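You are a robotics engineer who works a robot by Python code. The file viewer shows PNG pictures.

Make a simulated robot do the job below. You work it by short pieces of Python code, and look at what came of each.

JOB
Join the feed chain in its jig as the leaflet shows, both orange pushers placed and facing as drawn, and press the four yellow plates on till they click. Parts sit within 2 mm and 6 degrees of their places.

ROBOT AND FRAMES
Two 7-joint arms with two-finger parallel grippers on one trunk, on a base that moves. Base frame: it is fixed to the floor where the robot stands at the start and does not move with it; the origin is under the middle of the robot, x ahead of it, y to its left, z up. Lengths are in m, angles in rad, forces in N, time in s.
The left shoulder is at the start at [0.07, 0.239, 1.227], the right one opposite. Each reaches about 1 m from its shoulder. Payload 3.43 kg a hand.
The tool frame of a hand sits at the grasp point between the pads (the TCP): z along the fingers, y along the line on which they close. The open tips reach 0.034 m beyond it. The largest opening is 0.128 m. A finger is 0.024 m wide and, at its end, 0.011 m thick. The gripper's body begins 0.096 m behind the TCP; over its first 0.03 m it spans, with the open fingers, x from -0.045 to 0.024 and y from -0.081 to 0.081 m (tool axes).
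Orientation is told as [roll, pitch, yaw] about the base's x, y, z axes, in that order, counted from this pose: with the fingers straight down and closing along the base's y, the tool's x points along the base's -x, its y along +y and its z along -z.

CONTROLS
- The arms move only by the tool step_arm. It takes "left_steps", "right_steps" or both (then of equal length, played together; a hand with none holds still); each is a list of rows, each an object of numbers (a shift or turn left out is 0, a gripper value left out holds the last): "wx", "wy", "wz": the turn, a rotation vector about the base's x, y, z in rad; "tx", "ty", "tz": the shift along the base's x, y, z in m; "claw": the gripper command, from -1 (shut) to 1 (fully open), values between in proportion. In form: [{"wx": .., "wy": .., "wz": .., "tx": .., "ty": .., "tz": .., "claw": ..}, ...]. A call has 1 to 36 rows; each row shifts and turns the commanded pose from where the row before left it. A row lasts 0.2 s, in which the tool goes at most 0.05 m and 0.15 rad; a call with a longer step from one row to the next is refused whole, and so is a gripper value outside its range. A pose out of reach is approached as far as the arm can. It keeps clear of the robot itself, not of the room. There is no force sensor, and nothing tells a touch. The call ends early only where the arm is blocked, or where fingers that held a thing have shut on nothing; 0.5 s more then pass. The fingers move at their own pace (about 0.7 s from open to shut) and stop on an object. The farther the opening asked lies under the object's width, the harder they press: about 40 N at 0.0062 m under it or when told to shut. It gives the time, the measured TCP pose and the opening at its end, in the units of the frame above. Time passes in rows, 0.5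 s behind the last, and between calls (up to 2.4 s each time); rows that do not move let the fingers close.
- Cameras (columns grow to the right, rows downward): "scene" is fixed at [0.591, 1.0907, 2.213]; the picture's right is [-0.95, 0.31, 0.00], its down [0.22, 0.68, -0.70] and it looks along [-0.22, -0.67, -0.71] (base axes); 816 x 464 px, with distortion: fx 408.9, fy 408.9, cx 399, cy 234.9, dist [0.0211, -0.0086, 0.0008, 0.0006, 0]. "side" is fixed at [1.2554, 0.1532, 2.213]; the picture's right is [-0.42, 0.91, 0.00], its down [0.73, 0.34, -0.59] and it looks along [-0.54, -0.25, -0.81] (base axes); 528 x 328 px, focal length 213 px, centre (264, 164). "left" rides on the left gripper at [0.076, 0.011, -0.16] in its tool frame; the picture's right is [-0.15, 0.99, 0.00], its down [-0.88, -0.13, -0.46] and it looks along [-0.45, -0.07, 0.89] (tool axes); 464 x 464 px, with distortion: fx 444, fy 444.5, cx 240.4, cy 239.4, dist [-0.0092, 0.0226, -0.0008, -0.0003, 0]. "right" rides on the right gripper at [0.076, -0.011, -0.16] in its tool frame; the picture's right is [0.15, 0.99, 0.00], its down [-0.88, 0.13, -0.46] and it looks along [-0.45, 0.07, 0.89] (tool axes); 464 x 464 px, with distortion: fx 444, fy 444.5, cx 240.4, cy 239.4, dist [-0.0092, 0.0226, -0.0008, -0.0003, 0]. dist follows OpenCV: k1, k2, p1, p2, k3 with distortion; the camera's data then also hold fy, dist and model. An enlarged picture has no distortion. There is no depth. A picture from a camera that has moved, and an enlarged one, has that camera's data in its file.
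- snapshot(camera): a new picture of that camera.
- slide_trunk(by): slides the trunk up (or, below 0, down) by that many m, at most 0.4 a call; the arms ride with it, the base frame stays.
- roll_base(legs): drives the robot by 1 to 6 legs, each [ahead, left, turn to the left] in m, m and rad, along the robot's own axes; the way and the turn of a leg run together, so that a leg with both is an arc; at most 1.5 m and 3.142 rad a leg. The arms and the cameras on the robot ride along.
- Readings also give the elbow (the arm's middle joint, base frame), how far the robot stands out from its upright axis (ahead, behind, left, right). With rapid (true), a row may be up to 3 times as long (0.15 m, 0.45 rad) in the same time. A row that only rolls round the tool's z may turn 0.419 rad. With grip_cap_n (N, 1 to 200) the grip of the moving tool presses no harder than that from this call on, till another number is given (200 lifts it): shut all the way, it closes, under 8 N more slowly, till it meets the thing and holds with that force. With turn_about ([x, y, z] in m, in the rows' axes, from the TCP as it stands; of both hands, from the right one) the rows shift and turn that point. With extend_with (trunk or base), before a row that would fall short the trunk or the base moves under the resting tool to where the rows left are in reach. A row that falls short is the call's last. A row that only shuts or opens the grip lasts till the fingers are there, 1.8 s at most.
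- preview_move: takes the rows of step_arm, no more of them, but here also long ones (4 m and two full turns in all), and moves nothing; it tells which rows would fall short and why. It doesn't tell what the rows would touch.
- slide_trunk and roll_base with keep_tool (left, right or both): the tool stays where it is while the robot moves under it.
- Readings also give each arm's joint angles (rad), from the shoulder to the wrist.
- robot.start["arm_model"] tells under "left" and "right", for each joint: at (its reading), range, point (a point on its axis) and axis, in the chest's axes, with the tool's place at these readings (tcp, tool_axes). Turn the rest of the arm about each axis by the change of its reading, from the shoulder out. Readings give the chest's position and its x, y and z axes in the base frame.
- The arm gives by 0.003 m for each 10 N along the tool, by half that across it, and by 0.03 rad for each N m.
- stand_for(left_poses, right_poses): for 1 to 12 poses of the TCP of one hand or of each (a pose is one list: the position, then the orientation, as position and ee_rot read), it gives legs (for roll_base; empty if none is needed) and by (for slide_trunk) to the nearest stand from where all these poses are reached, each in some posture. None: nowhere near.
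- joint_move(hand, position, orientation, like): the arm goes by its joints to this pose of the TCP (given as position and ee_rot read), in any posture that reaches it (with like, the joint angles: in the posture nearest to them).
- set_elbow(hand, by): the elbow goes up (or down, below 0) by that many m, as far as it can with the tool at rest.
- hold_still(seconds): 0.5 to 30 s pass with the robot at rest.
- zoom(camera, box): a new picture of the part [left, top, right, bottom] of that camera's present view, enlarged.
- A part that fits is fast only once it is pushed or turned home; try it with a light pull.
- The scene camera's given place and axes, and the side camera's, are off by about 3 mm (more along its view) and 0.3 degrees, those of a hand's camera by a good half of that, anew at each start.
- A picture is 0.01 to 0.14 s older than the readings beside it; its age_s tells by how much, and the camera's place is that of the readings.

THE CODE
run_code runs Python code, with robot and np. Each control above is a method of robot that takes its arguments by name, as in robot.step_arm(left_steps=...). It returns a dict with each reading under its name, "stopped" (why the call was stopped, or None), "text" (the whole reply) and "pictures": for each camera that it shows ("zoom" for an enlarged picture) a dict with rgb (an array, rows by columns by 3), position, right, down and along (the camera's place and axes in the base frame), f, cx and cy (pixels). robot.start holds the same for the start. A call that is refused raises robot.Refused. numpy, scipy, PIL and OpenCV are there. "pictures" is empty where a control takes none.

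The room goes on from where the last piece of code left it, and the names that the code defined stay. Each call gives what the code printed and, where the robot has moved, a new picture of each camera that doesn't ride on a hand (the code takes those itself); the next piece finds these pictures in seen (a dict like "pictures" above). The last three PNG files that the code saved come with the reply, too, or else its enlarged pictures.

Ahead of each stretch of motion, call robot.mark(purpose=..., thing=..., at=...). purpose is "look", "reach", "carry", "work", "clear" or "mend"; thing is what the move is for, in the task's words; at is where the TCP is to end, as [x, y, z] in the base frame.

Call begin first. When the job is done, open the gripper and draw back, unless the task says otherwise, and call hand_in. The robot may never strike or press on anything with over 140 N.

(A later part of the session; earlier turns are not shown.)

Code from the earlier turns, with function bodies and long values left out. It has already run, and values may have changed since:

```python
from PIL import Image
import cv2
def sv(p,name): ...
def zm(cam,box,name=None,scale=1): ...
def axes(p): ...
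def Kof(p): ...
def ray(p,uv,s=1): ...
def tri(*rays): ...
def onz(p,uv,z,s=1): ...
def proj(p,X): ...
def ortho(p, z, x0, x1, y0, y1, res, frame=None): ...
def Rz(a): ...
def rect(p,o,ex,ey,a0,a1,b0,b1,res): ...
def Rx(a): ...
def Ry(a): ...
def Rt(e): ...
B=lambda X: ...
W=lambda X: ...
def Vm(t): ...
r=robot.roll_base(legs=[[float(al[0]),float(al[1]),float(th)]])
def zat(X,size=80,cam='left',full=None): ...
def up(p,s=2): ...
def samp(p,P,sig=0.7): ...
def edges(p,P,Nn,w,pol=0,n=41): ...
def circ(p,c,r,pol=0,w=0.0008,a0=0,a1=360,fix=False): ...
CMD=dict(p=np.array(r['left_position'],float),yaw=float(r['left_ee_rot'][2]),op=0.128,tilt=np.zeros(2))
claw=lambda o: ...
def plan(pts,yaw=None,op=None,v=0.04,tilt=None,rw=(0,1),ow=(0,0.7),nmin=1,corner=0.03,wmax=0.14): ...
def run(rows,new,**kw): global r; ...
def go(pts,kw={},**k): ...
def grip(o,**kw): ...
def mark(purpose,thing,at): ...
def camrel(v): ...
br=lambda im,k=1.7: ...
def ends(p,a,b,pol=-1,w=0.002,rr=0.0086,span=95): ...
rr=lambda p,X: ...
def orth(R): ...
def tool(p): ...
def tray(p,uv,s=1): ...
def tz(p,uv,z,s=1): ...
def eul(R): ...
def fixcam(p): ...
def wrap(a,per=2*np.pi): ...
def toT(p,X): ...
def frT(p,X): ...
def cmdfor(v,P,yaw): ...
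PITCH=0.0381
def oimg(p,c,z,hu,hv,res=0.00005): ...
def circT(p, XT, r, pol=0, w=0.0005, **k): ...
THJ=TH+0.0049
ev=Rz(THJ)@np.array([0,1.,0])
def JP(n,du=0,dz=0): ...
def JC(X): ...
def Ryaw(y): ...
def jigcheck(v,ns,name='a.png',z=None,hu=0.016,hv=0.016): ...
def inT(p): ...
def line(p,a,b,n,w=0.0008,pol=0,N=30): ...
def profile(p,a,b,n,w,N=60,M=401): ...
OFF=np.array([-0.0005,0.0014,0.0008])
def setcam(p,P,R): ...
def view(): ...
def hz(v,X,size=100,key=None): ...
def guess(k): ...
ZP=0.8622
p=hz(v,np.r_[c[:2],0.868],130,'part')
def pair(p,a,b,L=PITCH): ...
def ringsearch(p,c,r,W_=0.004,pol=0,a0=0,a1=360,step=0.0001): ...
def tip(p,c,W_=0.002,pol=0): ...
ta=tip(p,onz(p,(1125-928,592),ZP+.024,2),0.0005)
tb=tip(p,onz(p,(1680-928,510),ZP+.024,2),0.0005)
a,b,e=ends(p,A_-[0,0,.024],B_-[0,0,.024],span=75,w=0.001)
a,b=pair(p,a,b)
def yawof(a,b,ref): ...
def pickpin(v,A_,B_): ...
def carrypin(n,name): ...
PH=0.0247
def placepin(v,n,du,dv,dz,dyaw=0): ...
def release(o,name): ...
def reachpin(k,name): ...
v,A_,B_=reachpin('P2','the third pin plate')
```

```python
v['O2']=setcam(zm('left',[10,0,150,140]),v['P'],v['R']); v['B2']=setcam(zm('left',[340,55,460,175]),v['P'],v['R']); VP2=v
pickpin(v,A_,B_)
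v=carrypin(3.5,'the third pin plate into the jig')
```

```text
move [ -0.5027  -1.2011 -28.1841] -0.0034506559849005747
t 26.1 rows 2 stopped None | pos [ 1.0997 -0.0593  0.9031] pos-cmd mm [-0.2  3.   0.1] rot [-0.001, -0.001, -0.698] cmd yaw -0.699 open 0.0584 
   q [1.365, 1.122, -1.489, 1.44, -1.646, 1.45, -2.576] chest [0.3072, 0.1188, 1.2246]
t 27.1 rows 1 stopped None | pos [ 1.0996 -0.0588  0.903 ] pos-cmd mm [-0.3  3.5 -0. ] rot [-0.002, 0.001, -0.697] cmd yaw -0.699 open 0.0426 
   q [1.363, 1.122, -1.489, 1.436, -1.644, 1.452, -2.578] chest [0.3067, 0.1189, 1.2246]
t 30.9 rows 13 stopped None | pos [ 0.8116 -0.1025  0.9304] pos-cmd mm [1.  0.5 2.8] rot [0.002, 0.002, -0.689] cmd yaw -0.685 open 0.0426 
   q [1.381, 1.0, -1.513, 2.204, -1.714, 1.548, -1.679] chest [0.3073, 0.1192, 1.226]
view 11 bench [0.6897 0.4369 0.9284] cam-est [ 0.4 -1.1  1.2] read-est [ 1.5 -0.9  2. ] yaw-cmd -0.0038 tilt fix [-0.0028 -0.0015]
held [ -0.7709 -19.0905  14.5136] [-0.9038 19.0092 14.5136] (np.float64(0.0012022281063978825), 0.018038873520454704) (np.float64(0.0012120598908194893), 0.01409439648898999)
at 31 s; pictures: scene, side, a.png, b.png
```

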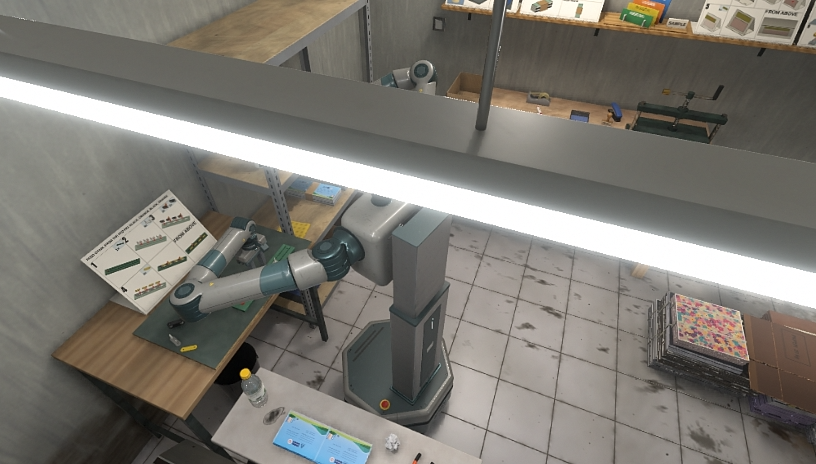

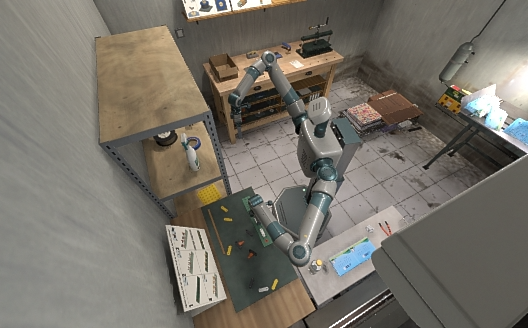

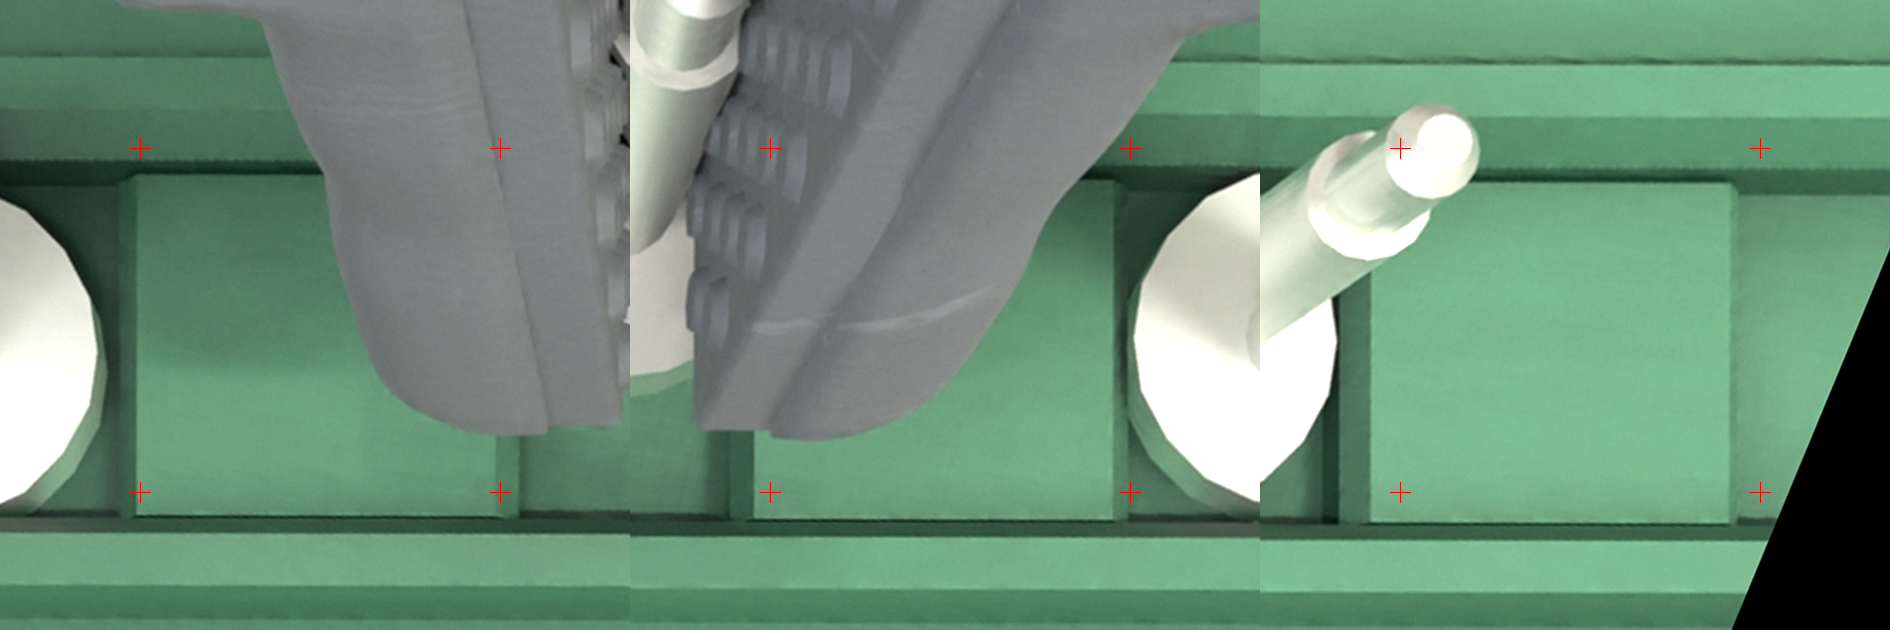

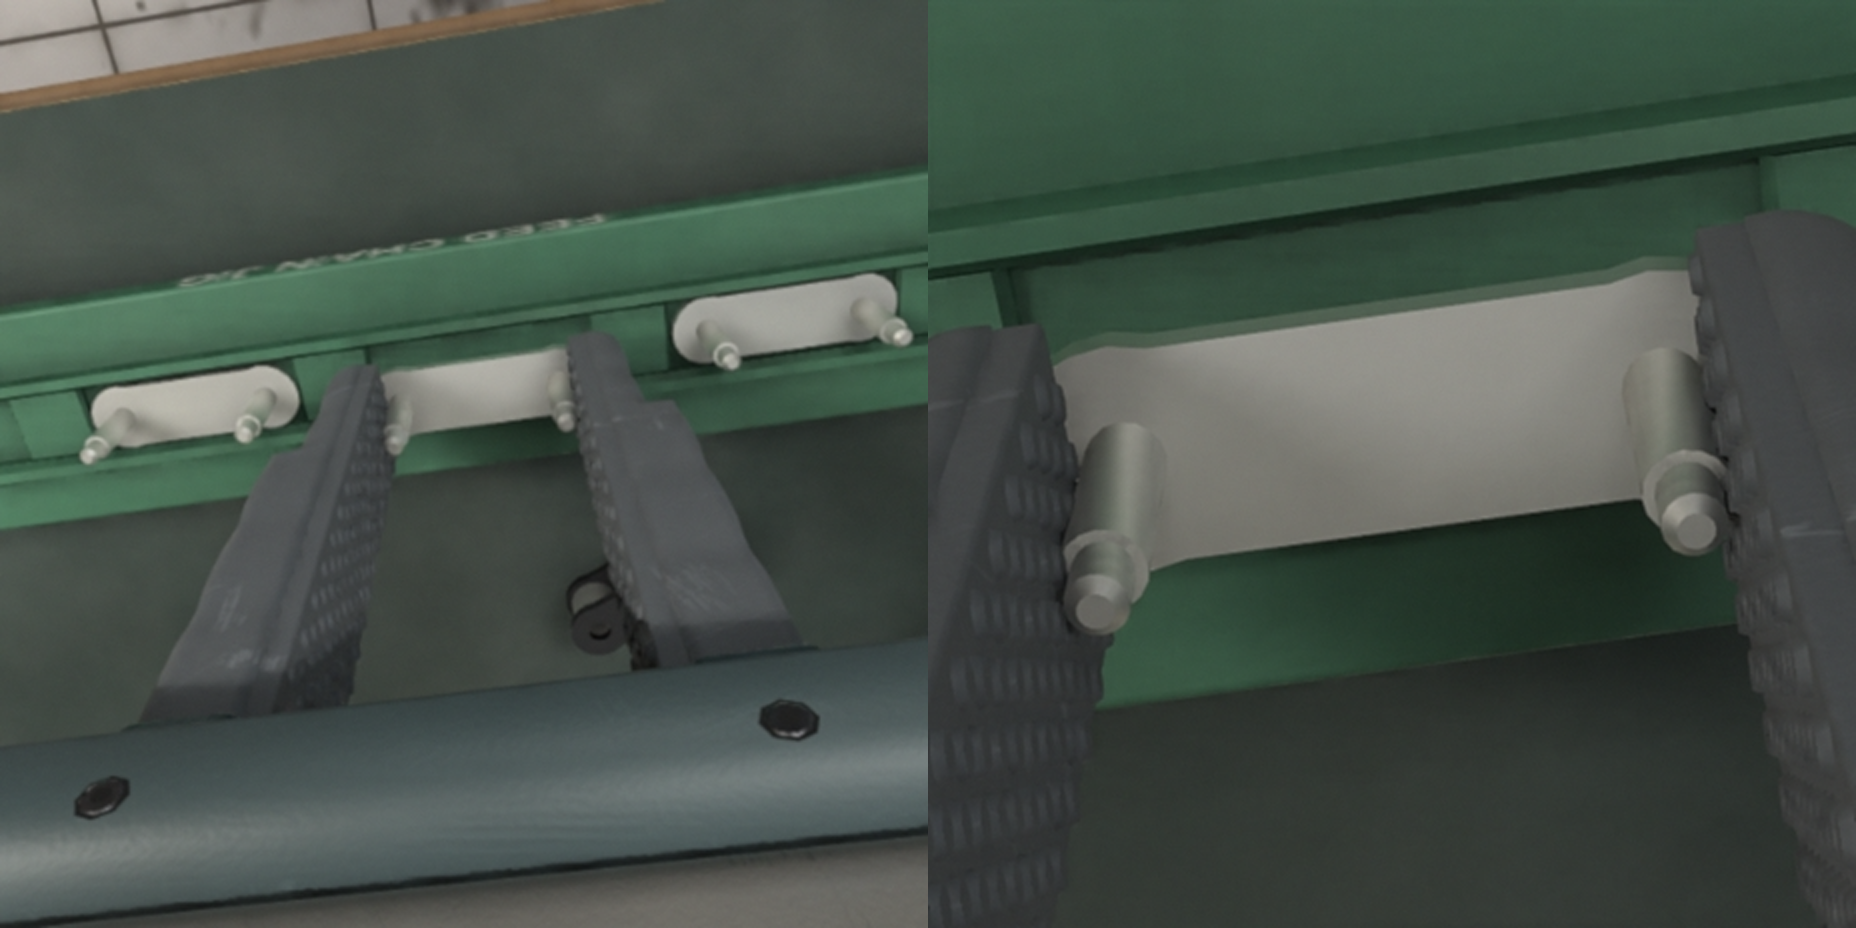

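```python
for n in (1,2,5,6): hz(v,JP(n,dz=0.025),80,'pin%d'%n)
VJ2=v
placepin(v,3.5,-0.0007,0.0004,-0.0018,-0.0025)
v=release(0.058,'the third pin plate')
print(profile(inT(v['part']),[0,-.01,.0392],[0,.01,.0392],[1,0,0],0.018,M=1441))
q=inT(v['part']); ta=tip(q,[-.0008,-.019,0.0145]); tb=tip(q,[-.0008,.019,0.0145]); a,b=pair(q,ta[0],tb[0]); print('after',a*1e3,b*1e3,ta[1:],tb[1:])
```

```text
move [ -1.5395   0.4323 -16.2864] 0.004817265989750741
t 32.2 rows 5 stopped None | pos [ 0.8098 -0.1003  0.9141] pos-cmd mm [0.1 1.4 2.8] rot [0.003, -0.005, -0.682] cmd yaw -0.680 open 0.0426 
   q [1.351, 1.002, -1.525, 2.208, -1.758, 1.529, -1.667] chest [0.3052, 0.1182, 1.2265]
t 32.7 rows 1 stopped None | pos [ 0.81   -0.1003  0.9139] pos-cmd mm [0.3 1.4 2.6] rot [0.001, -0.003, -0.682] cmd yaw -0.680 open 0.0586 
   q [1.349, 1.002, -1.525, 2.208, -1.758, 1.527, -1.669] chest [0.3057, 0.1186, 1.2264]
view 12 bench [0.6881 0.4373 0.9121] cam-est [1.6 0.8 1. ] read-est [ 0.8 -0.   1.8] yaw-cmd -0.0011 tilt fix [0.001 0.003]
[(-15.97, 78), (-13.37, -36), (-10.62, -172), (-9.52, 689), (6.7, -823), (7.32, 82), (7.97, 229), (10.62, -171), (12.6, 90)]
after [ -1.1409 -19.7372  13.5891] [-1.2905 18.3625 13.5891] (np.float64(0.0012075309178022893), 0.02710838112533412) (np.float64(0.0012115770582354492), 0.022835001937810934)
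at 33 s; pictures: scene, side, a.png
```

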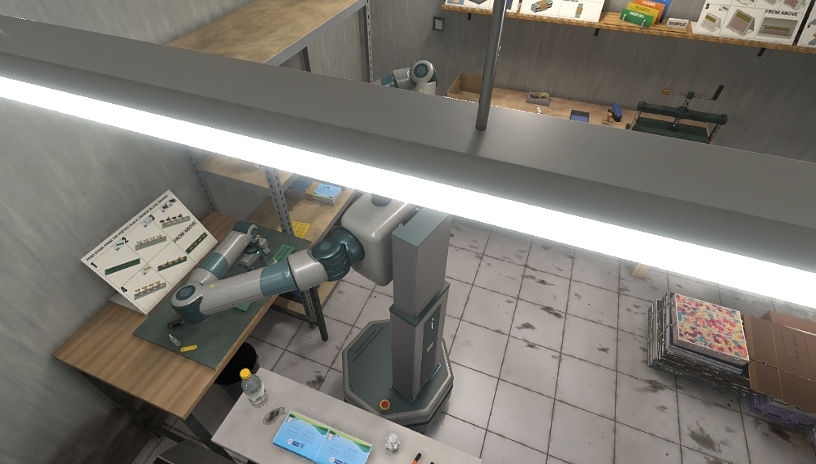

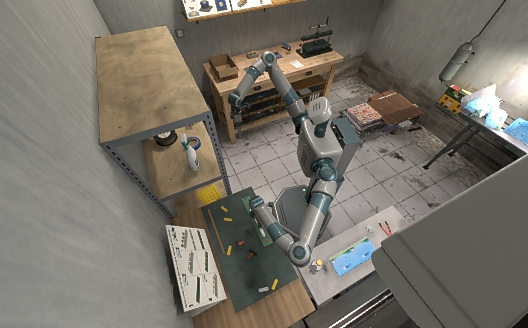

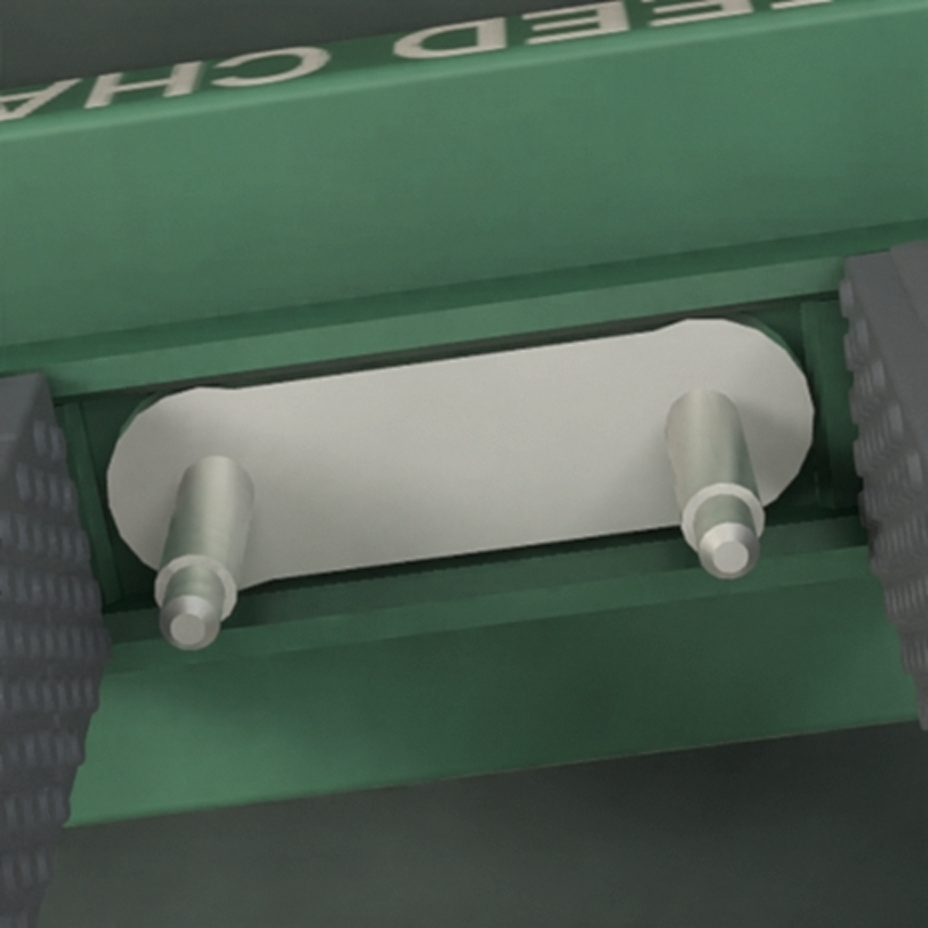

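```python
v,A_,B_=reachpin('P4','the fourth pin plate')
```

```text
t 36.9 rows 16 stopped None | pos [1.1375 0.0923 0.9325] pos-cmd mm [0.4 2.5 1.3] rot [0.002, -0.004, 0.628] cmd yaw 0.630 open 0.0586 
   q [1.393, 1.403, -1.504, 1.497, -1.597, 1.459, -1.471] chest [0.3081, 0.1204, 1.2251]
view 13 bench [0.819  0.7933 0.932 ] cam-est [0.9 0.6 0.4] read-est [0.9 1.1 0.5] yaw-cmd -0.0010 tilt fix [-0.0029  0.0016]
(np.float64(0.0011893233120236224), 0.018592594858976276) (np.float64(0.001178385896912398), 0.024324445491640766) [1.148  0.0766 0.8873] [1.1252 0.1071 0.8873]
at 37 s; pictures: scene, side, a.png
```

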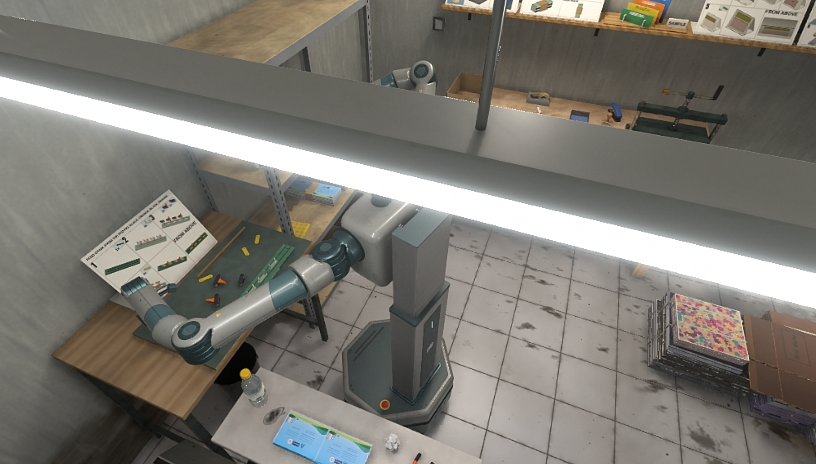

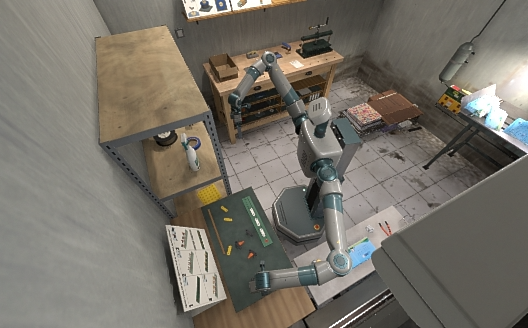

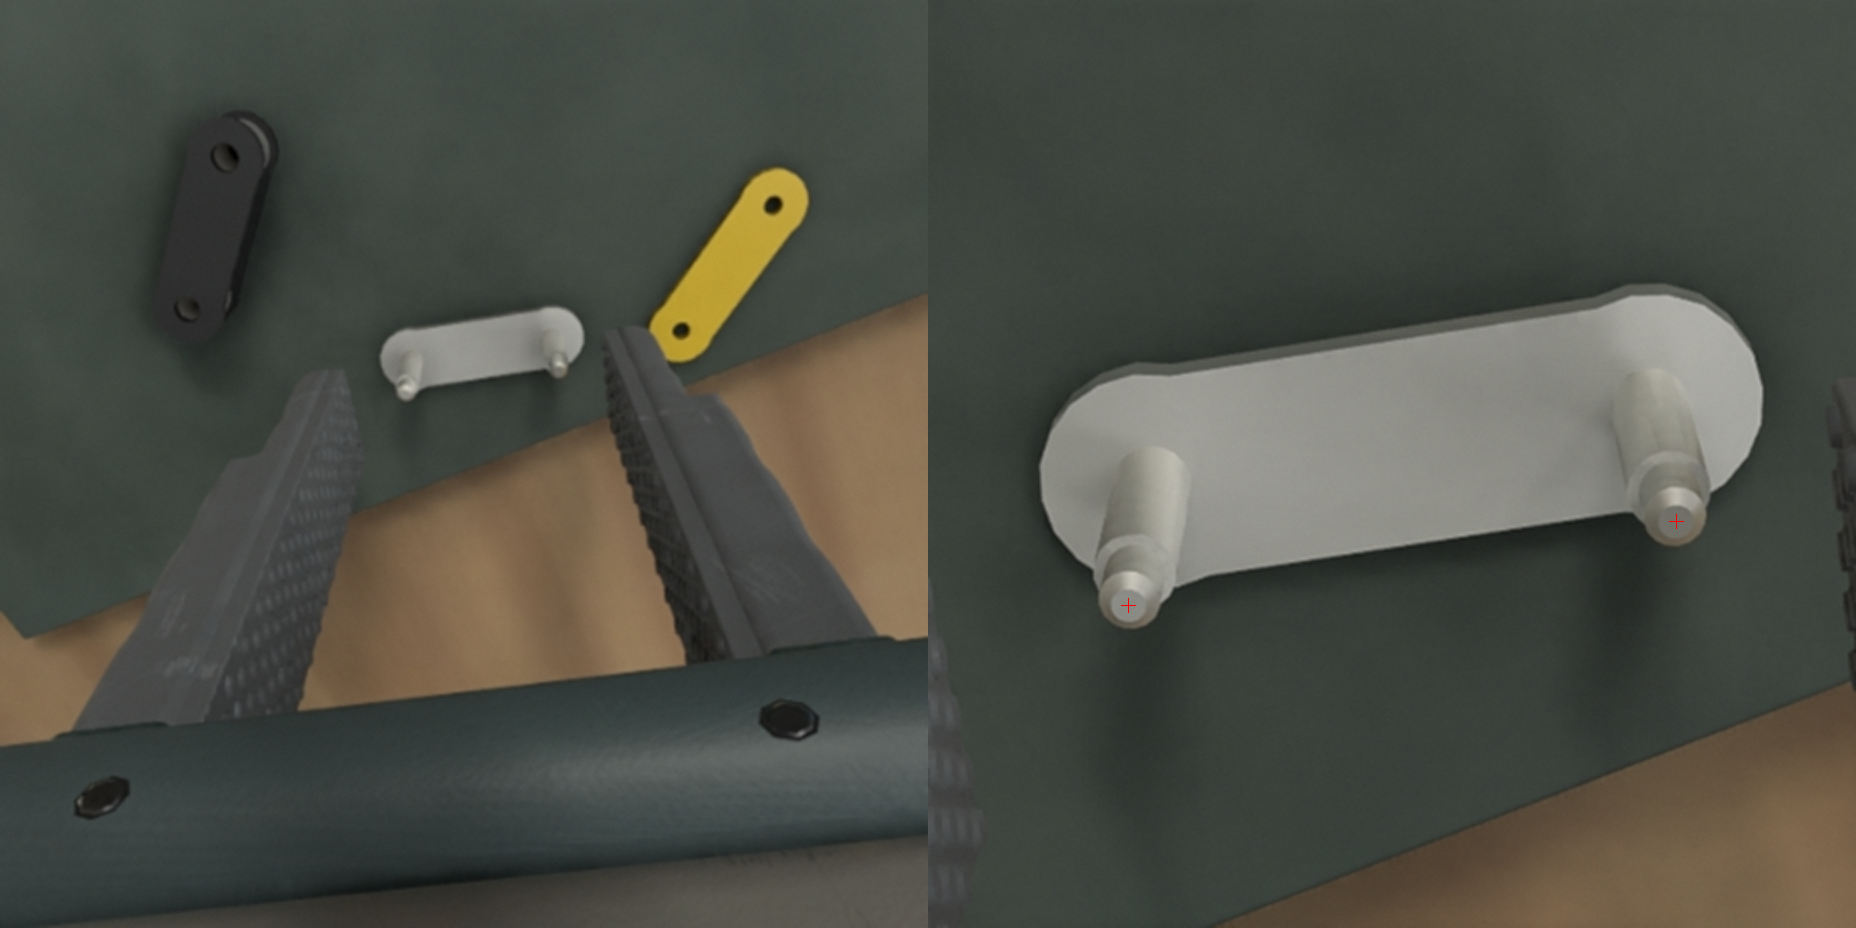

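```python
v['B2']=setcam(zm('left',[45,48,175,178]),v['P'],v['R']); v['Y4']=setcam(zm('left',[308,76,420,188]),v['P'],v['R']); VP4=v
pickpin(v,A_,B_)
v=carrypin(7.5,'the fourth pin plate into the jig')
```

```text
move [  0.0564   0.6554 -29.2022] 0.012287416323780498
t 37.9 rows 2 stopped None | pos [1.1367 0.0905 0.904 ] pos-cmd mm [-0.4  0.   2. ] rot [0.003, 0.0, 0.637] cmd yaw 0.642 open 0.0586 
   q [1.342, 1.389, -1.518, 1.484, -1.599, 1.396, -1.463] chest [0.3082, 0.1204, 1.2252]
t 38.8 rows 1 stopped None | pos [1.1379 0.0916 0.904 ] pos-cmd mm [0.8 1.1 2. ] rot [0.003, 0.0, 0.637] cmd yaw 0.642 open 0.042 
   q [1.342, 1.391, -1.518, 1.485, -1.6, 1.396, -1.463] chest [0.308, 0.1205, 1.2251]
t 44.3 rows 21 stopped None | pos [ 0.7143 -0.2214  0.9295] pos-cmd mm [ 0.1 -0.4  1.9] rot [-0.004, 0.0, -0.683] cmd yaw -0.685 open 0.042 
   q [1.407, 0.62, -1.532, 2.047, -1.719, 1.576, -1.454] chest [0.3056, 0.1184, 1.2277]
view 14 bench [0.6904 0.2845 0.9284] cam-est [ 0.6 -1.4 -0.4] read-est [ 0.6 -1.8  1.1] yaw-cmd 0.0019 tilt fix [ 0.0024 -0.0032]
held [ -0.9512 -19.0122  15.7177] [-0.6643 19.0867 15.7177] (np.float64(0.001206659556366391), 0.019459764090585516) (np.float64(0.0012154474027693824), 0.024613056837194506)
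at 44 s; pictures: scene, side, a.png, b.png
```

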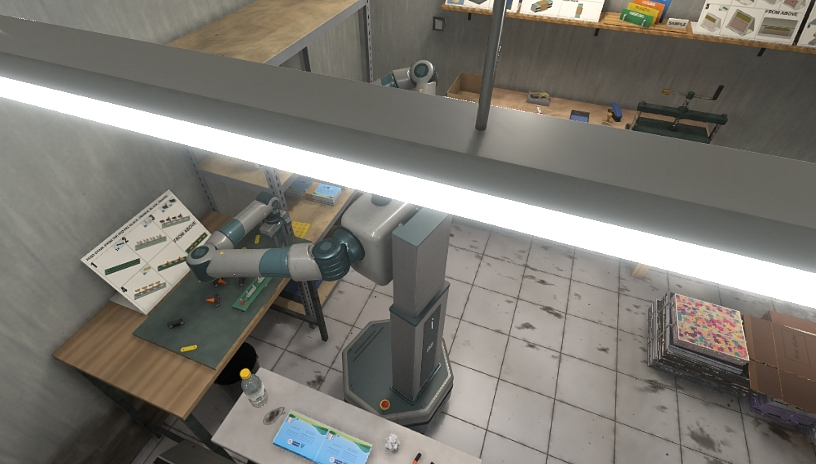

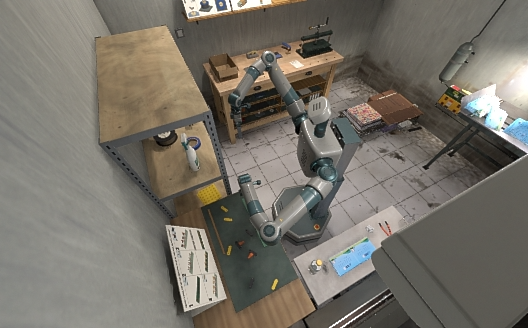

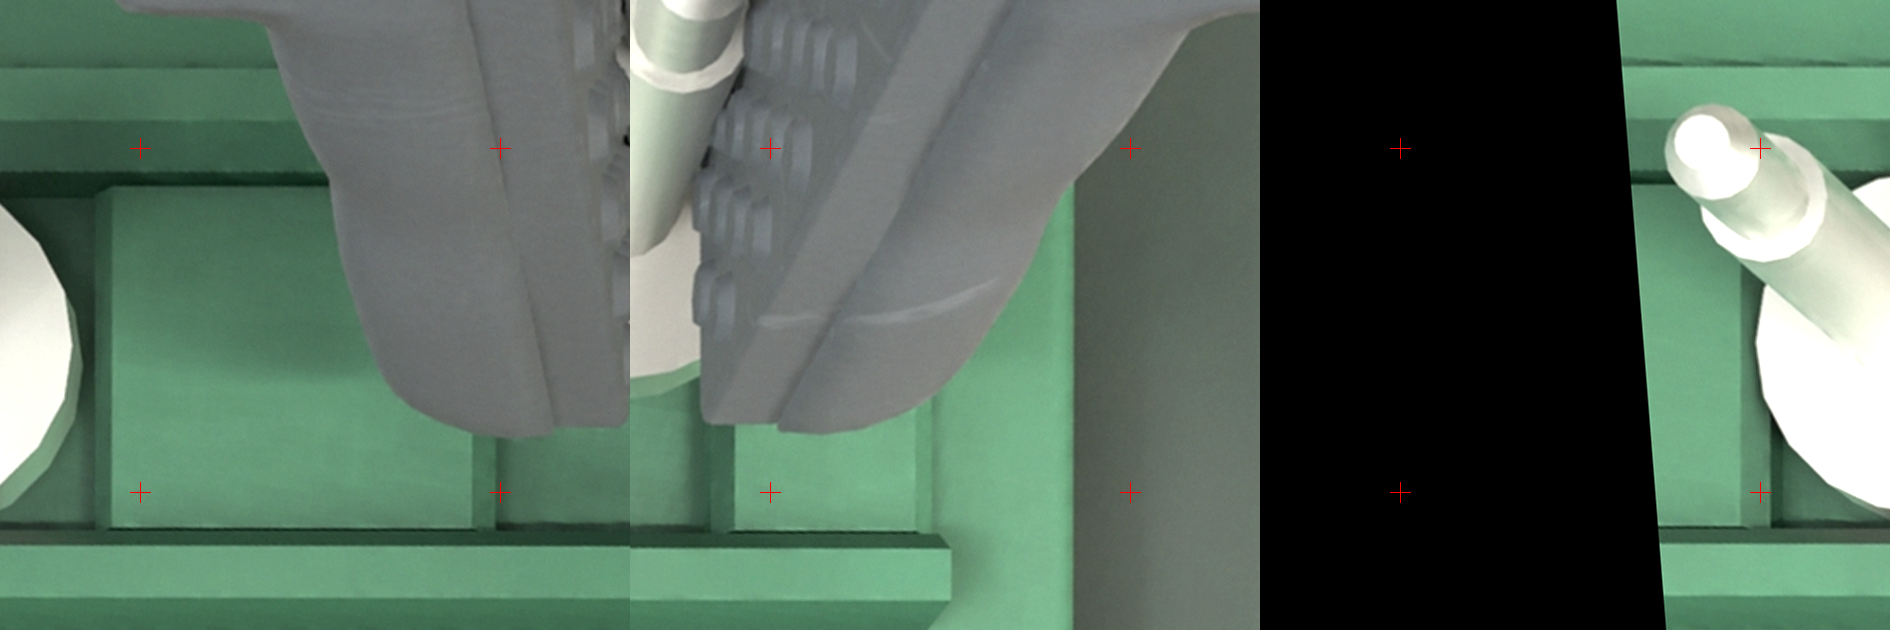

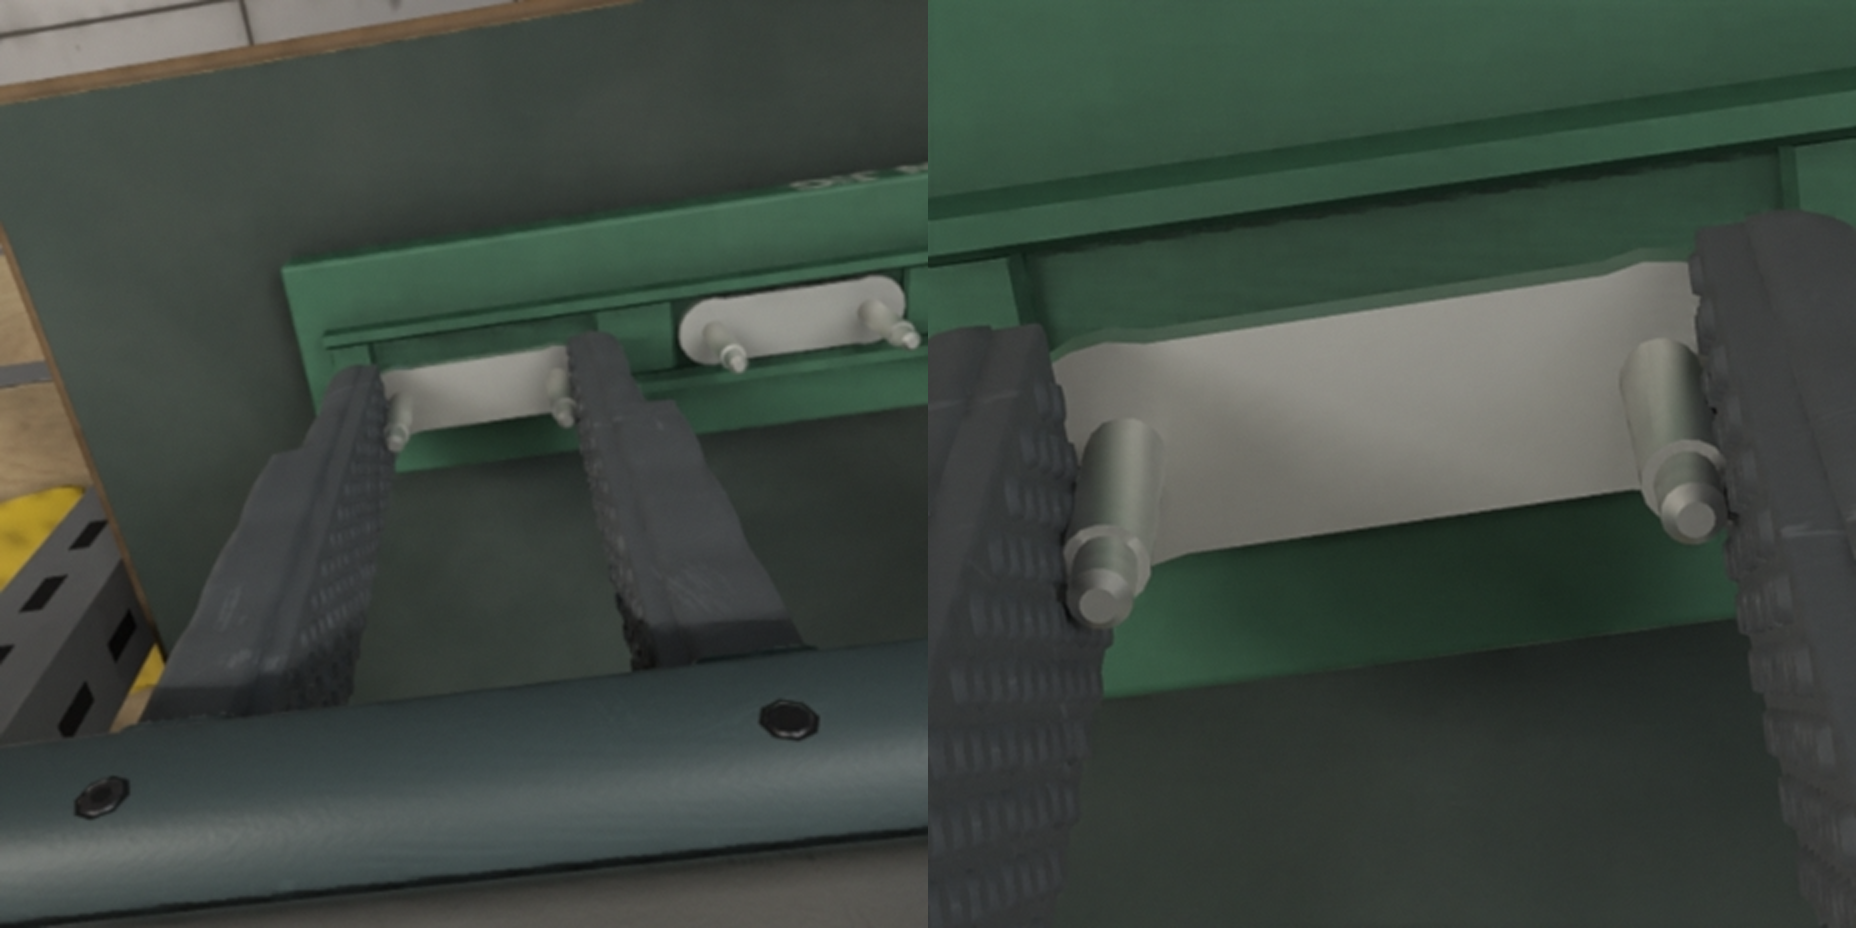

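```python
placepin(v,7.5,-0.00145,0.00153,-0.0008,-0.0016)
v=release(0.058,'the fourth pin plate')
print(profile(inT(v['part']),[0,-.01,.040],[0,.01,.040],[1,0,0],0.018,M=1441))
q=inT(v['part']); ta=tip(q,[-.0008,-.019,0.0155]); tb=tip(q,[-.0008,.019,0.0155]); a,b=pair(q,ta[0],tb[0]); print('after',a*1e3,b*1e3,ta[1:],tb[1:])
Image.fromarray(br(np.hstack([up(VP2['O2']),up(VP4['B2'])]),2.0)).save('b.png')
```

```text
move [ -2.2654   1.4891 -14.0823] -0.011010775928031125
t 45.4 rows 4 stopped None | pos [ 0.7135 -0.2183  0.9179] pos-cmd mm [0.1 0.1 4.4] rot [-0.002, 0.0, -0.691] cmd yaw -0.696 open 0.042 
   q [1.386, 0.623, -1.545, 2.049, -1.745, 1.564, -1.461] chest [0.3054, 0.1186, 1.2278]
t 46.0 rows 1 stopped None | pos [ 0.7148 -0.2175  0.9154] pos-cmd mm [1.4 0.9 1.9] rot [-0.001, 0.002, -0.691] cmd yaw -0.696 open 0.0576 
   q [1.384, 0.623, -1.546, 2.047, -1.745, 1.564, -1.463] chest [0.3058, 0.1184, 1.2277]
view 15 bench [0.6882 0.286  0.9143] cam-est [ 1.2 -1.   0.2] read-est [ 1.9 -0.5  1.1] yaw-cmd 0.0049 tilt fix [-0.0004 -0.0031]
[(-15.02, 84), (-12.42, -100), (-9.72, -130), (-8.9, -28), (-8.27, 687), (7.92, -854), (8.35, 92), (8.92, 222), (11.55, -181), (13.47, 127)]
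after [ -0.1022 -19.681   14.9596] [ 0.0004 18.4189 14.9596] (np.float64(0.0012070052420008264), 0.02119616750934203) (np.float64(0.0012181415712418844), 0.023371251597986805)
at 46 s; pictures: scene, side, a.png, b.png
```

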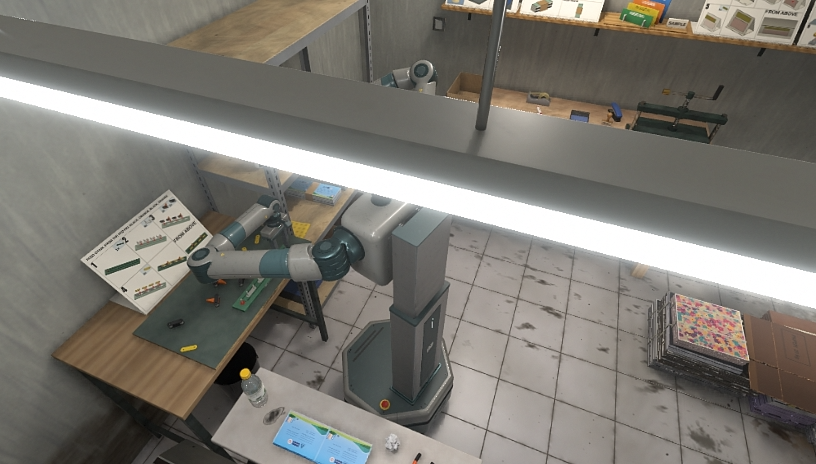

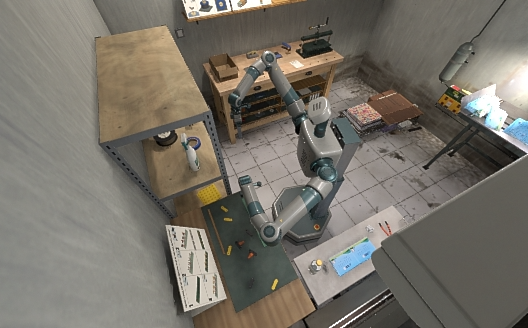

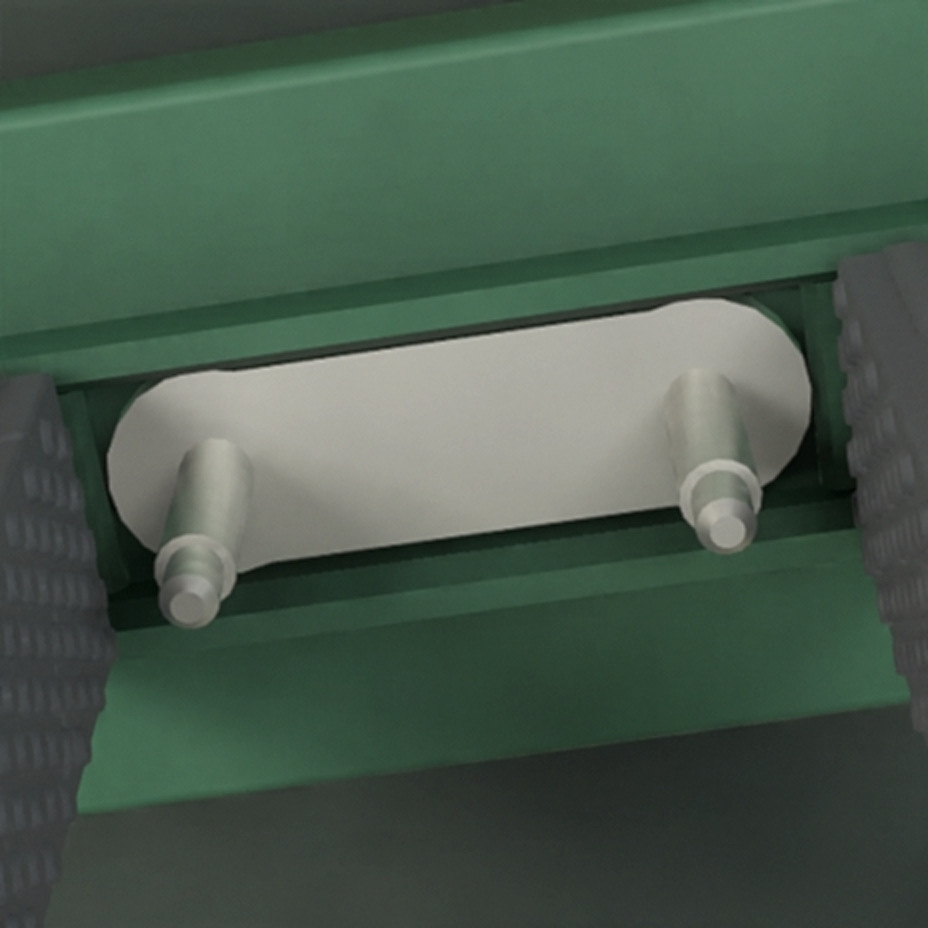

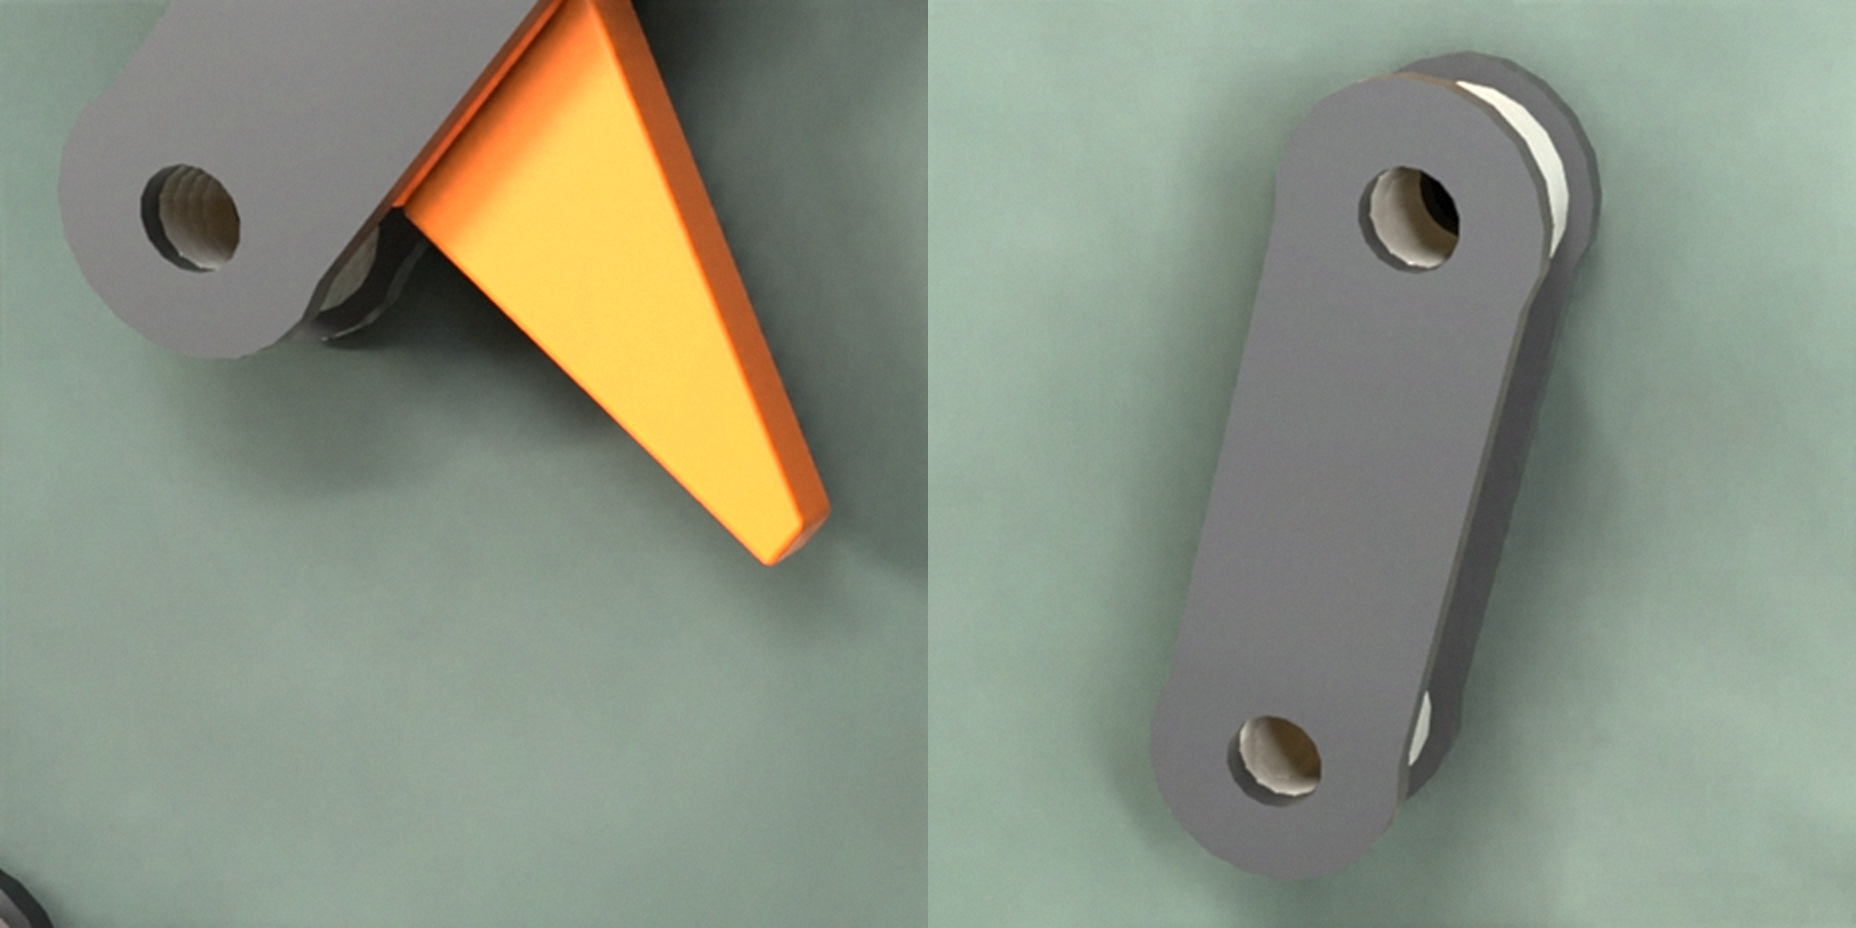

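```python
def hole(p,c,rr=0.0032,W_=0.004,pol=0):
    c=ringsearch(p,c,rr,W_,pol,step=0.00012); return circ(p,c,rr,pol,0.0003)
def crosses(p,Xs,k=1.0,s=2):
    im=br(up(p,s),k).copy()
    for X in Xs:
        uv=(proj(p,X)[0]+.5)*s-.5; cv2.drawMarker(im,(int(round(uv[0])),int(round(uv[1]))),(255,0,0),cv2.MARKER_CROSS,14,1)
    return im
p=VP4['B2']; a=hole(p,onz(p,(1408-928,219),0.878,2),W_=0.001); b=hole(p,onz(p,(1275-928,760),0.878,2),W_=0.001); print(a[1:],b[1:],pair(p,a[0],b[0])); B2est=pair(p,a[0],b[0])
p=VP4['Y4']; a=hole(p,onz(VP4['full'],(773,204),0.8625,2),0.0024,0.001,1); b=hole(p,onz(VP4['full'],(681,331),0.8625,2),0.0024,0.001,1); print(a[1:],b[1:],pair(p,a[0],b[0])); Y4est=pair(p,a[0],b[0])
ZL=0.878
def reachlink(k,name,flip=0,lift=0.045):
    c,ang=guess(k); ang+=flip*np.pi; hov=np.r_[c[:2],0.922]-OFF
    mark('reach',name,np.r_[c[:2],0.895])
    go([CMD['p']+[0,0,lift],hov+[0,0,0.032],hov],yaw=ang,v=0.048,rw=(0.2,0.95),corner=0.022,op=0.069,ow=(0.3,0.7))
    v=view(); c=np.r_[c[:2],ZL]; p=hz(v,c-[0,0,0.005],145,'part')
    d=Rz(ang)@np.array([0,PITCH/2,0])
    ta=hole(p,c-d); tb=hole(p,c+d); A_,B_=pair(p,ta[0],tb[0]); print(ta[1:],tb[1:],A_,B_)
    Image.fromarray(np.hstack([up(v['full']),crosses(p,(A_,B_),1.8)])).save('a.png'); return v,A_,B_
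v,A_,B_=reachlink('B1','the first black link')
```

```text
(np.float64(0.0031974187992568834), 0.0186075644015443) (np.float64(0.003192103740461177), 0.037120583319055246) (array([1.1183, 0.0163, 0.8779]), array([1.1562, 0.0203, 0.8779]))
(np.float64(0.002387121660610872), 0.015848152525075727) (np.float64(0.00239535985281899), 0.016118614469291498) (array([1.0693, 0.1395, 0.8622]), array([1.1074, 0.137 , 0.8622]))
t 48.9 rows 10 stopped None | pos [ 0.8948 -0.1173  0.9245] pos-cmd mm [-0.   3.4  3.3] rot [0.0, -0.003, -0.232] cmd yaw -0.229 open 0.0681 
   q [1.395, 1.038, -1.51, 1.984, -1.696, 1.52, -1.48] chest [0.3073, 0.1198, 1.2231]
view 16 bench [0.7659 0.4768 0.922 ] cam-est [1.2 1.7 2.3] read-est [0.5 2.  2.5] yaw-cmd -0.0021 tilt fix [0.0007 0.0034]
(np.float64(0.003149710336168849), 0.023160926481819367) (np.float64(0.0031556218494498854), 0.0199670845041241) [ 0.8904 -0.1398  0.876 ] [ 0.8992 -0.1027  0.876 ]
at 49 s; pictures: scene, side, a.png
```

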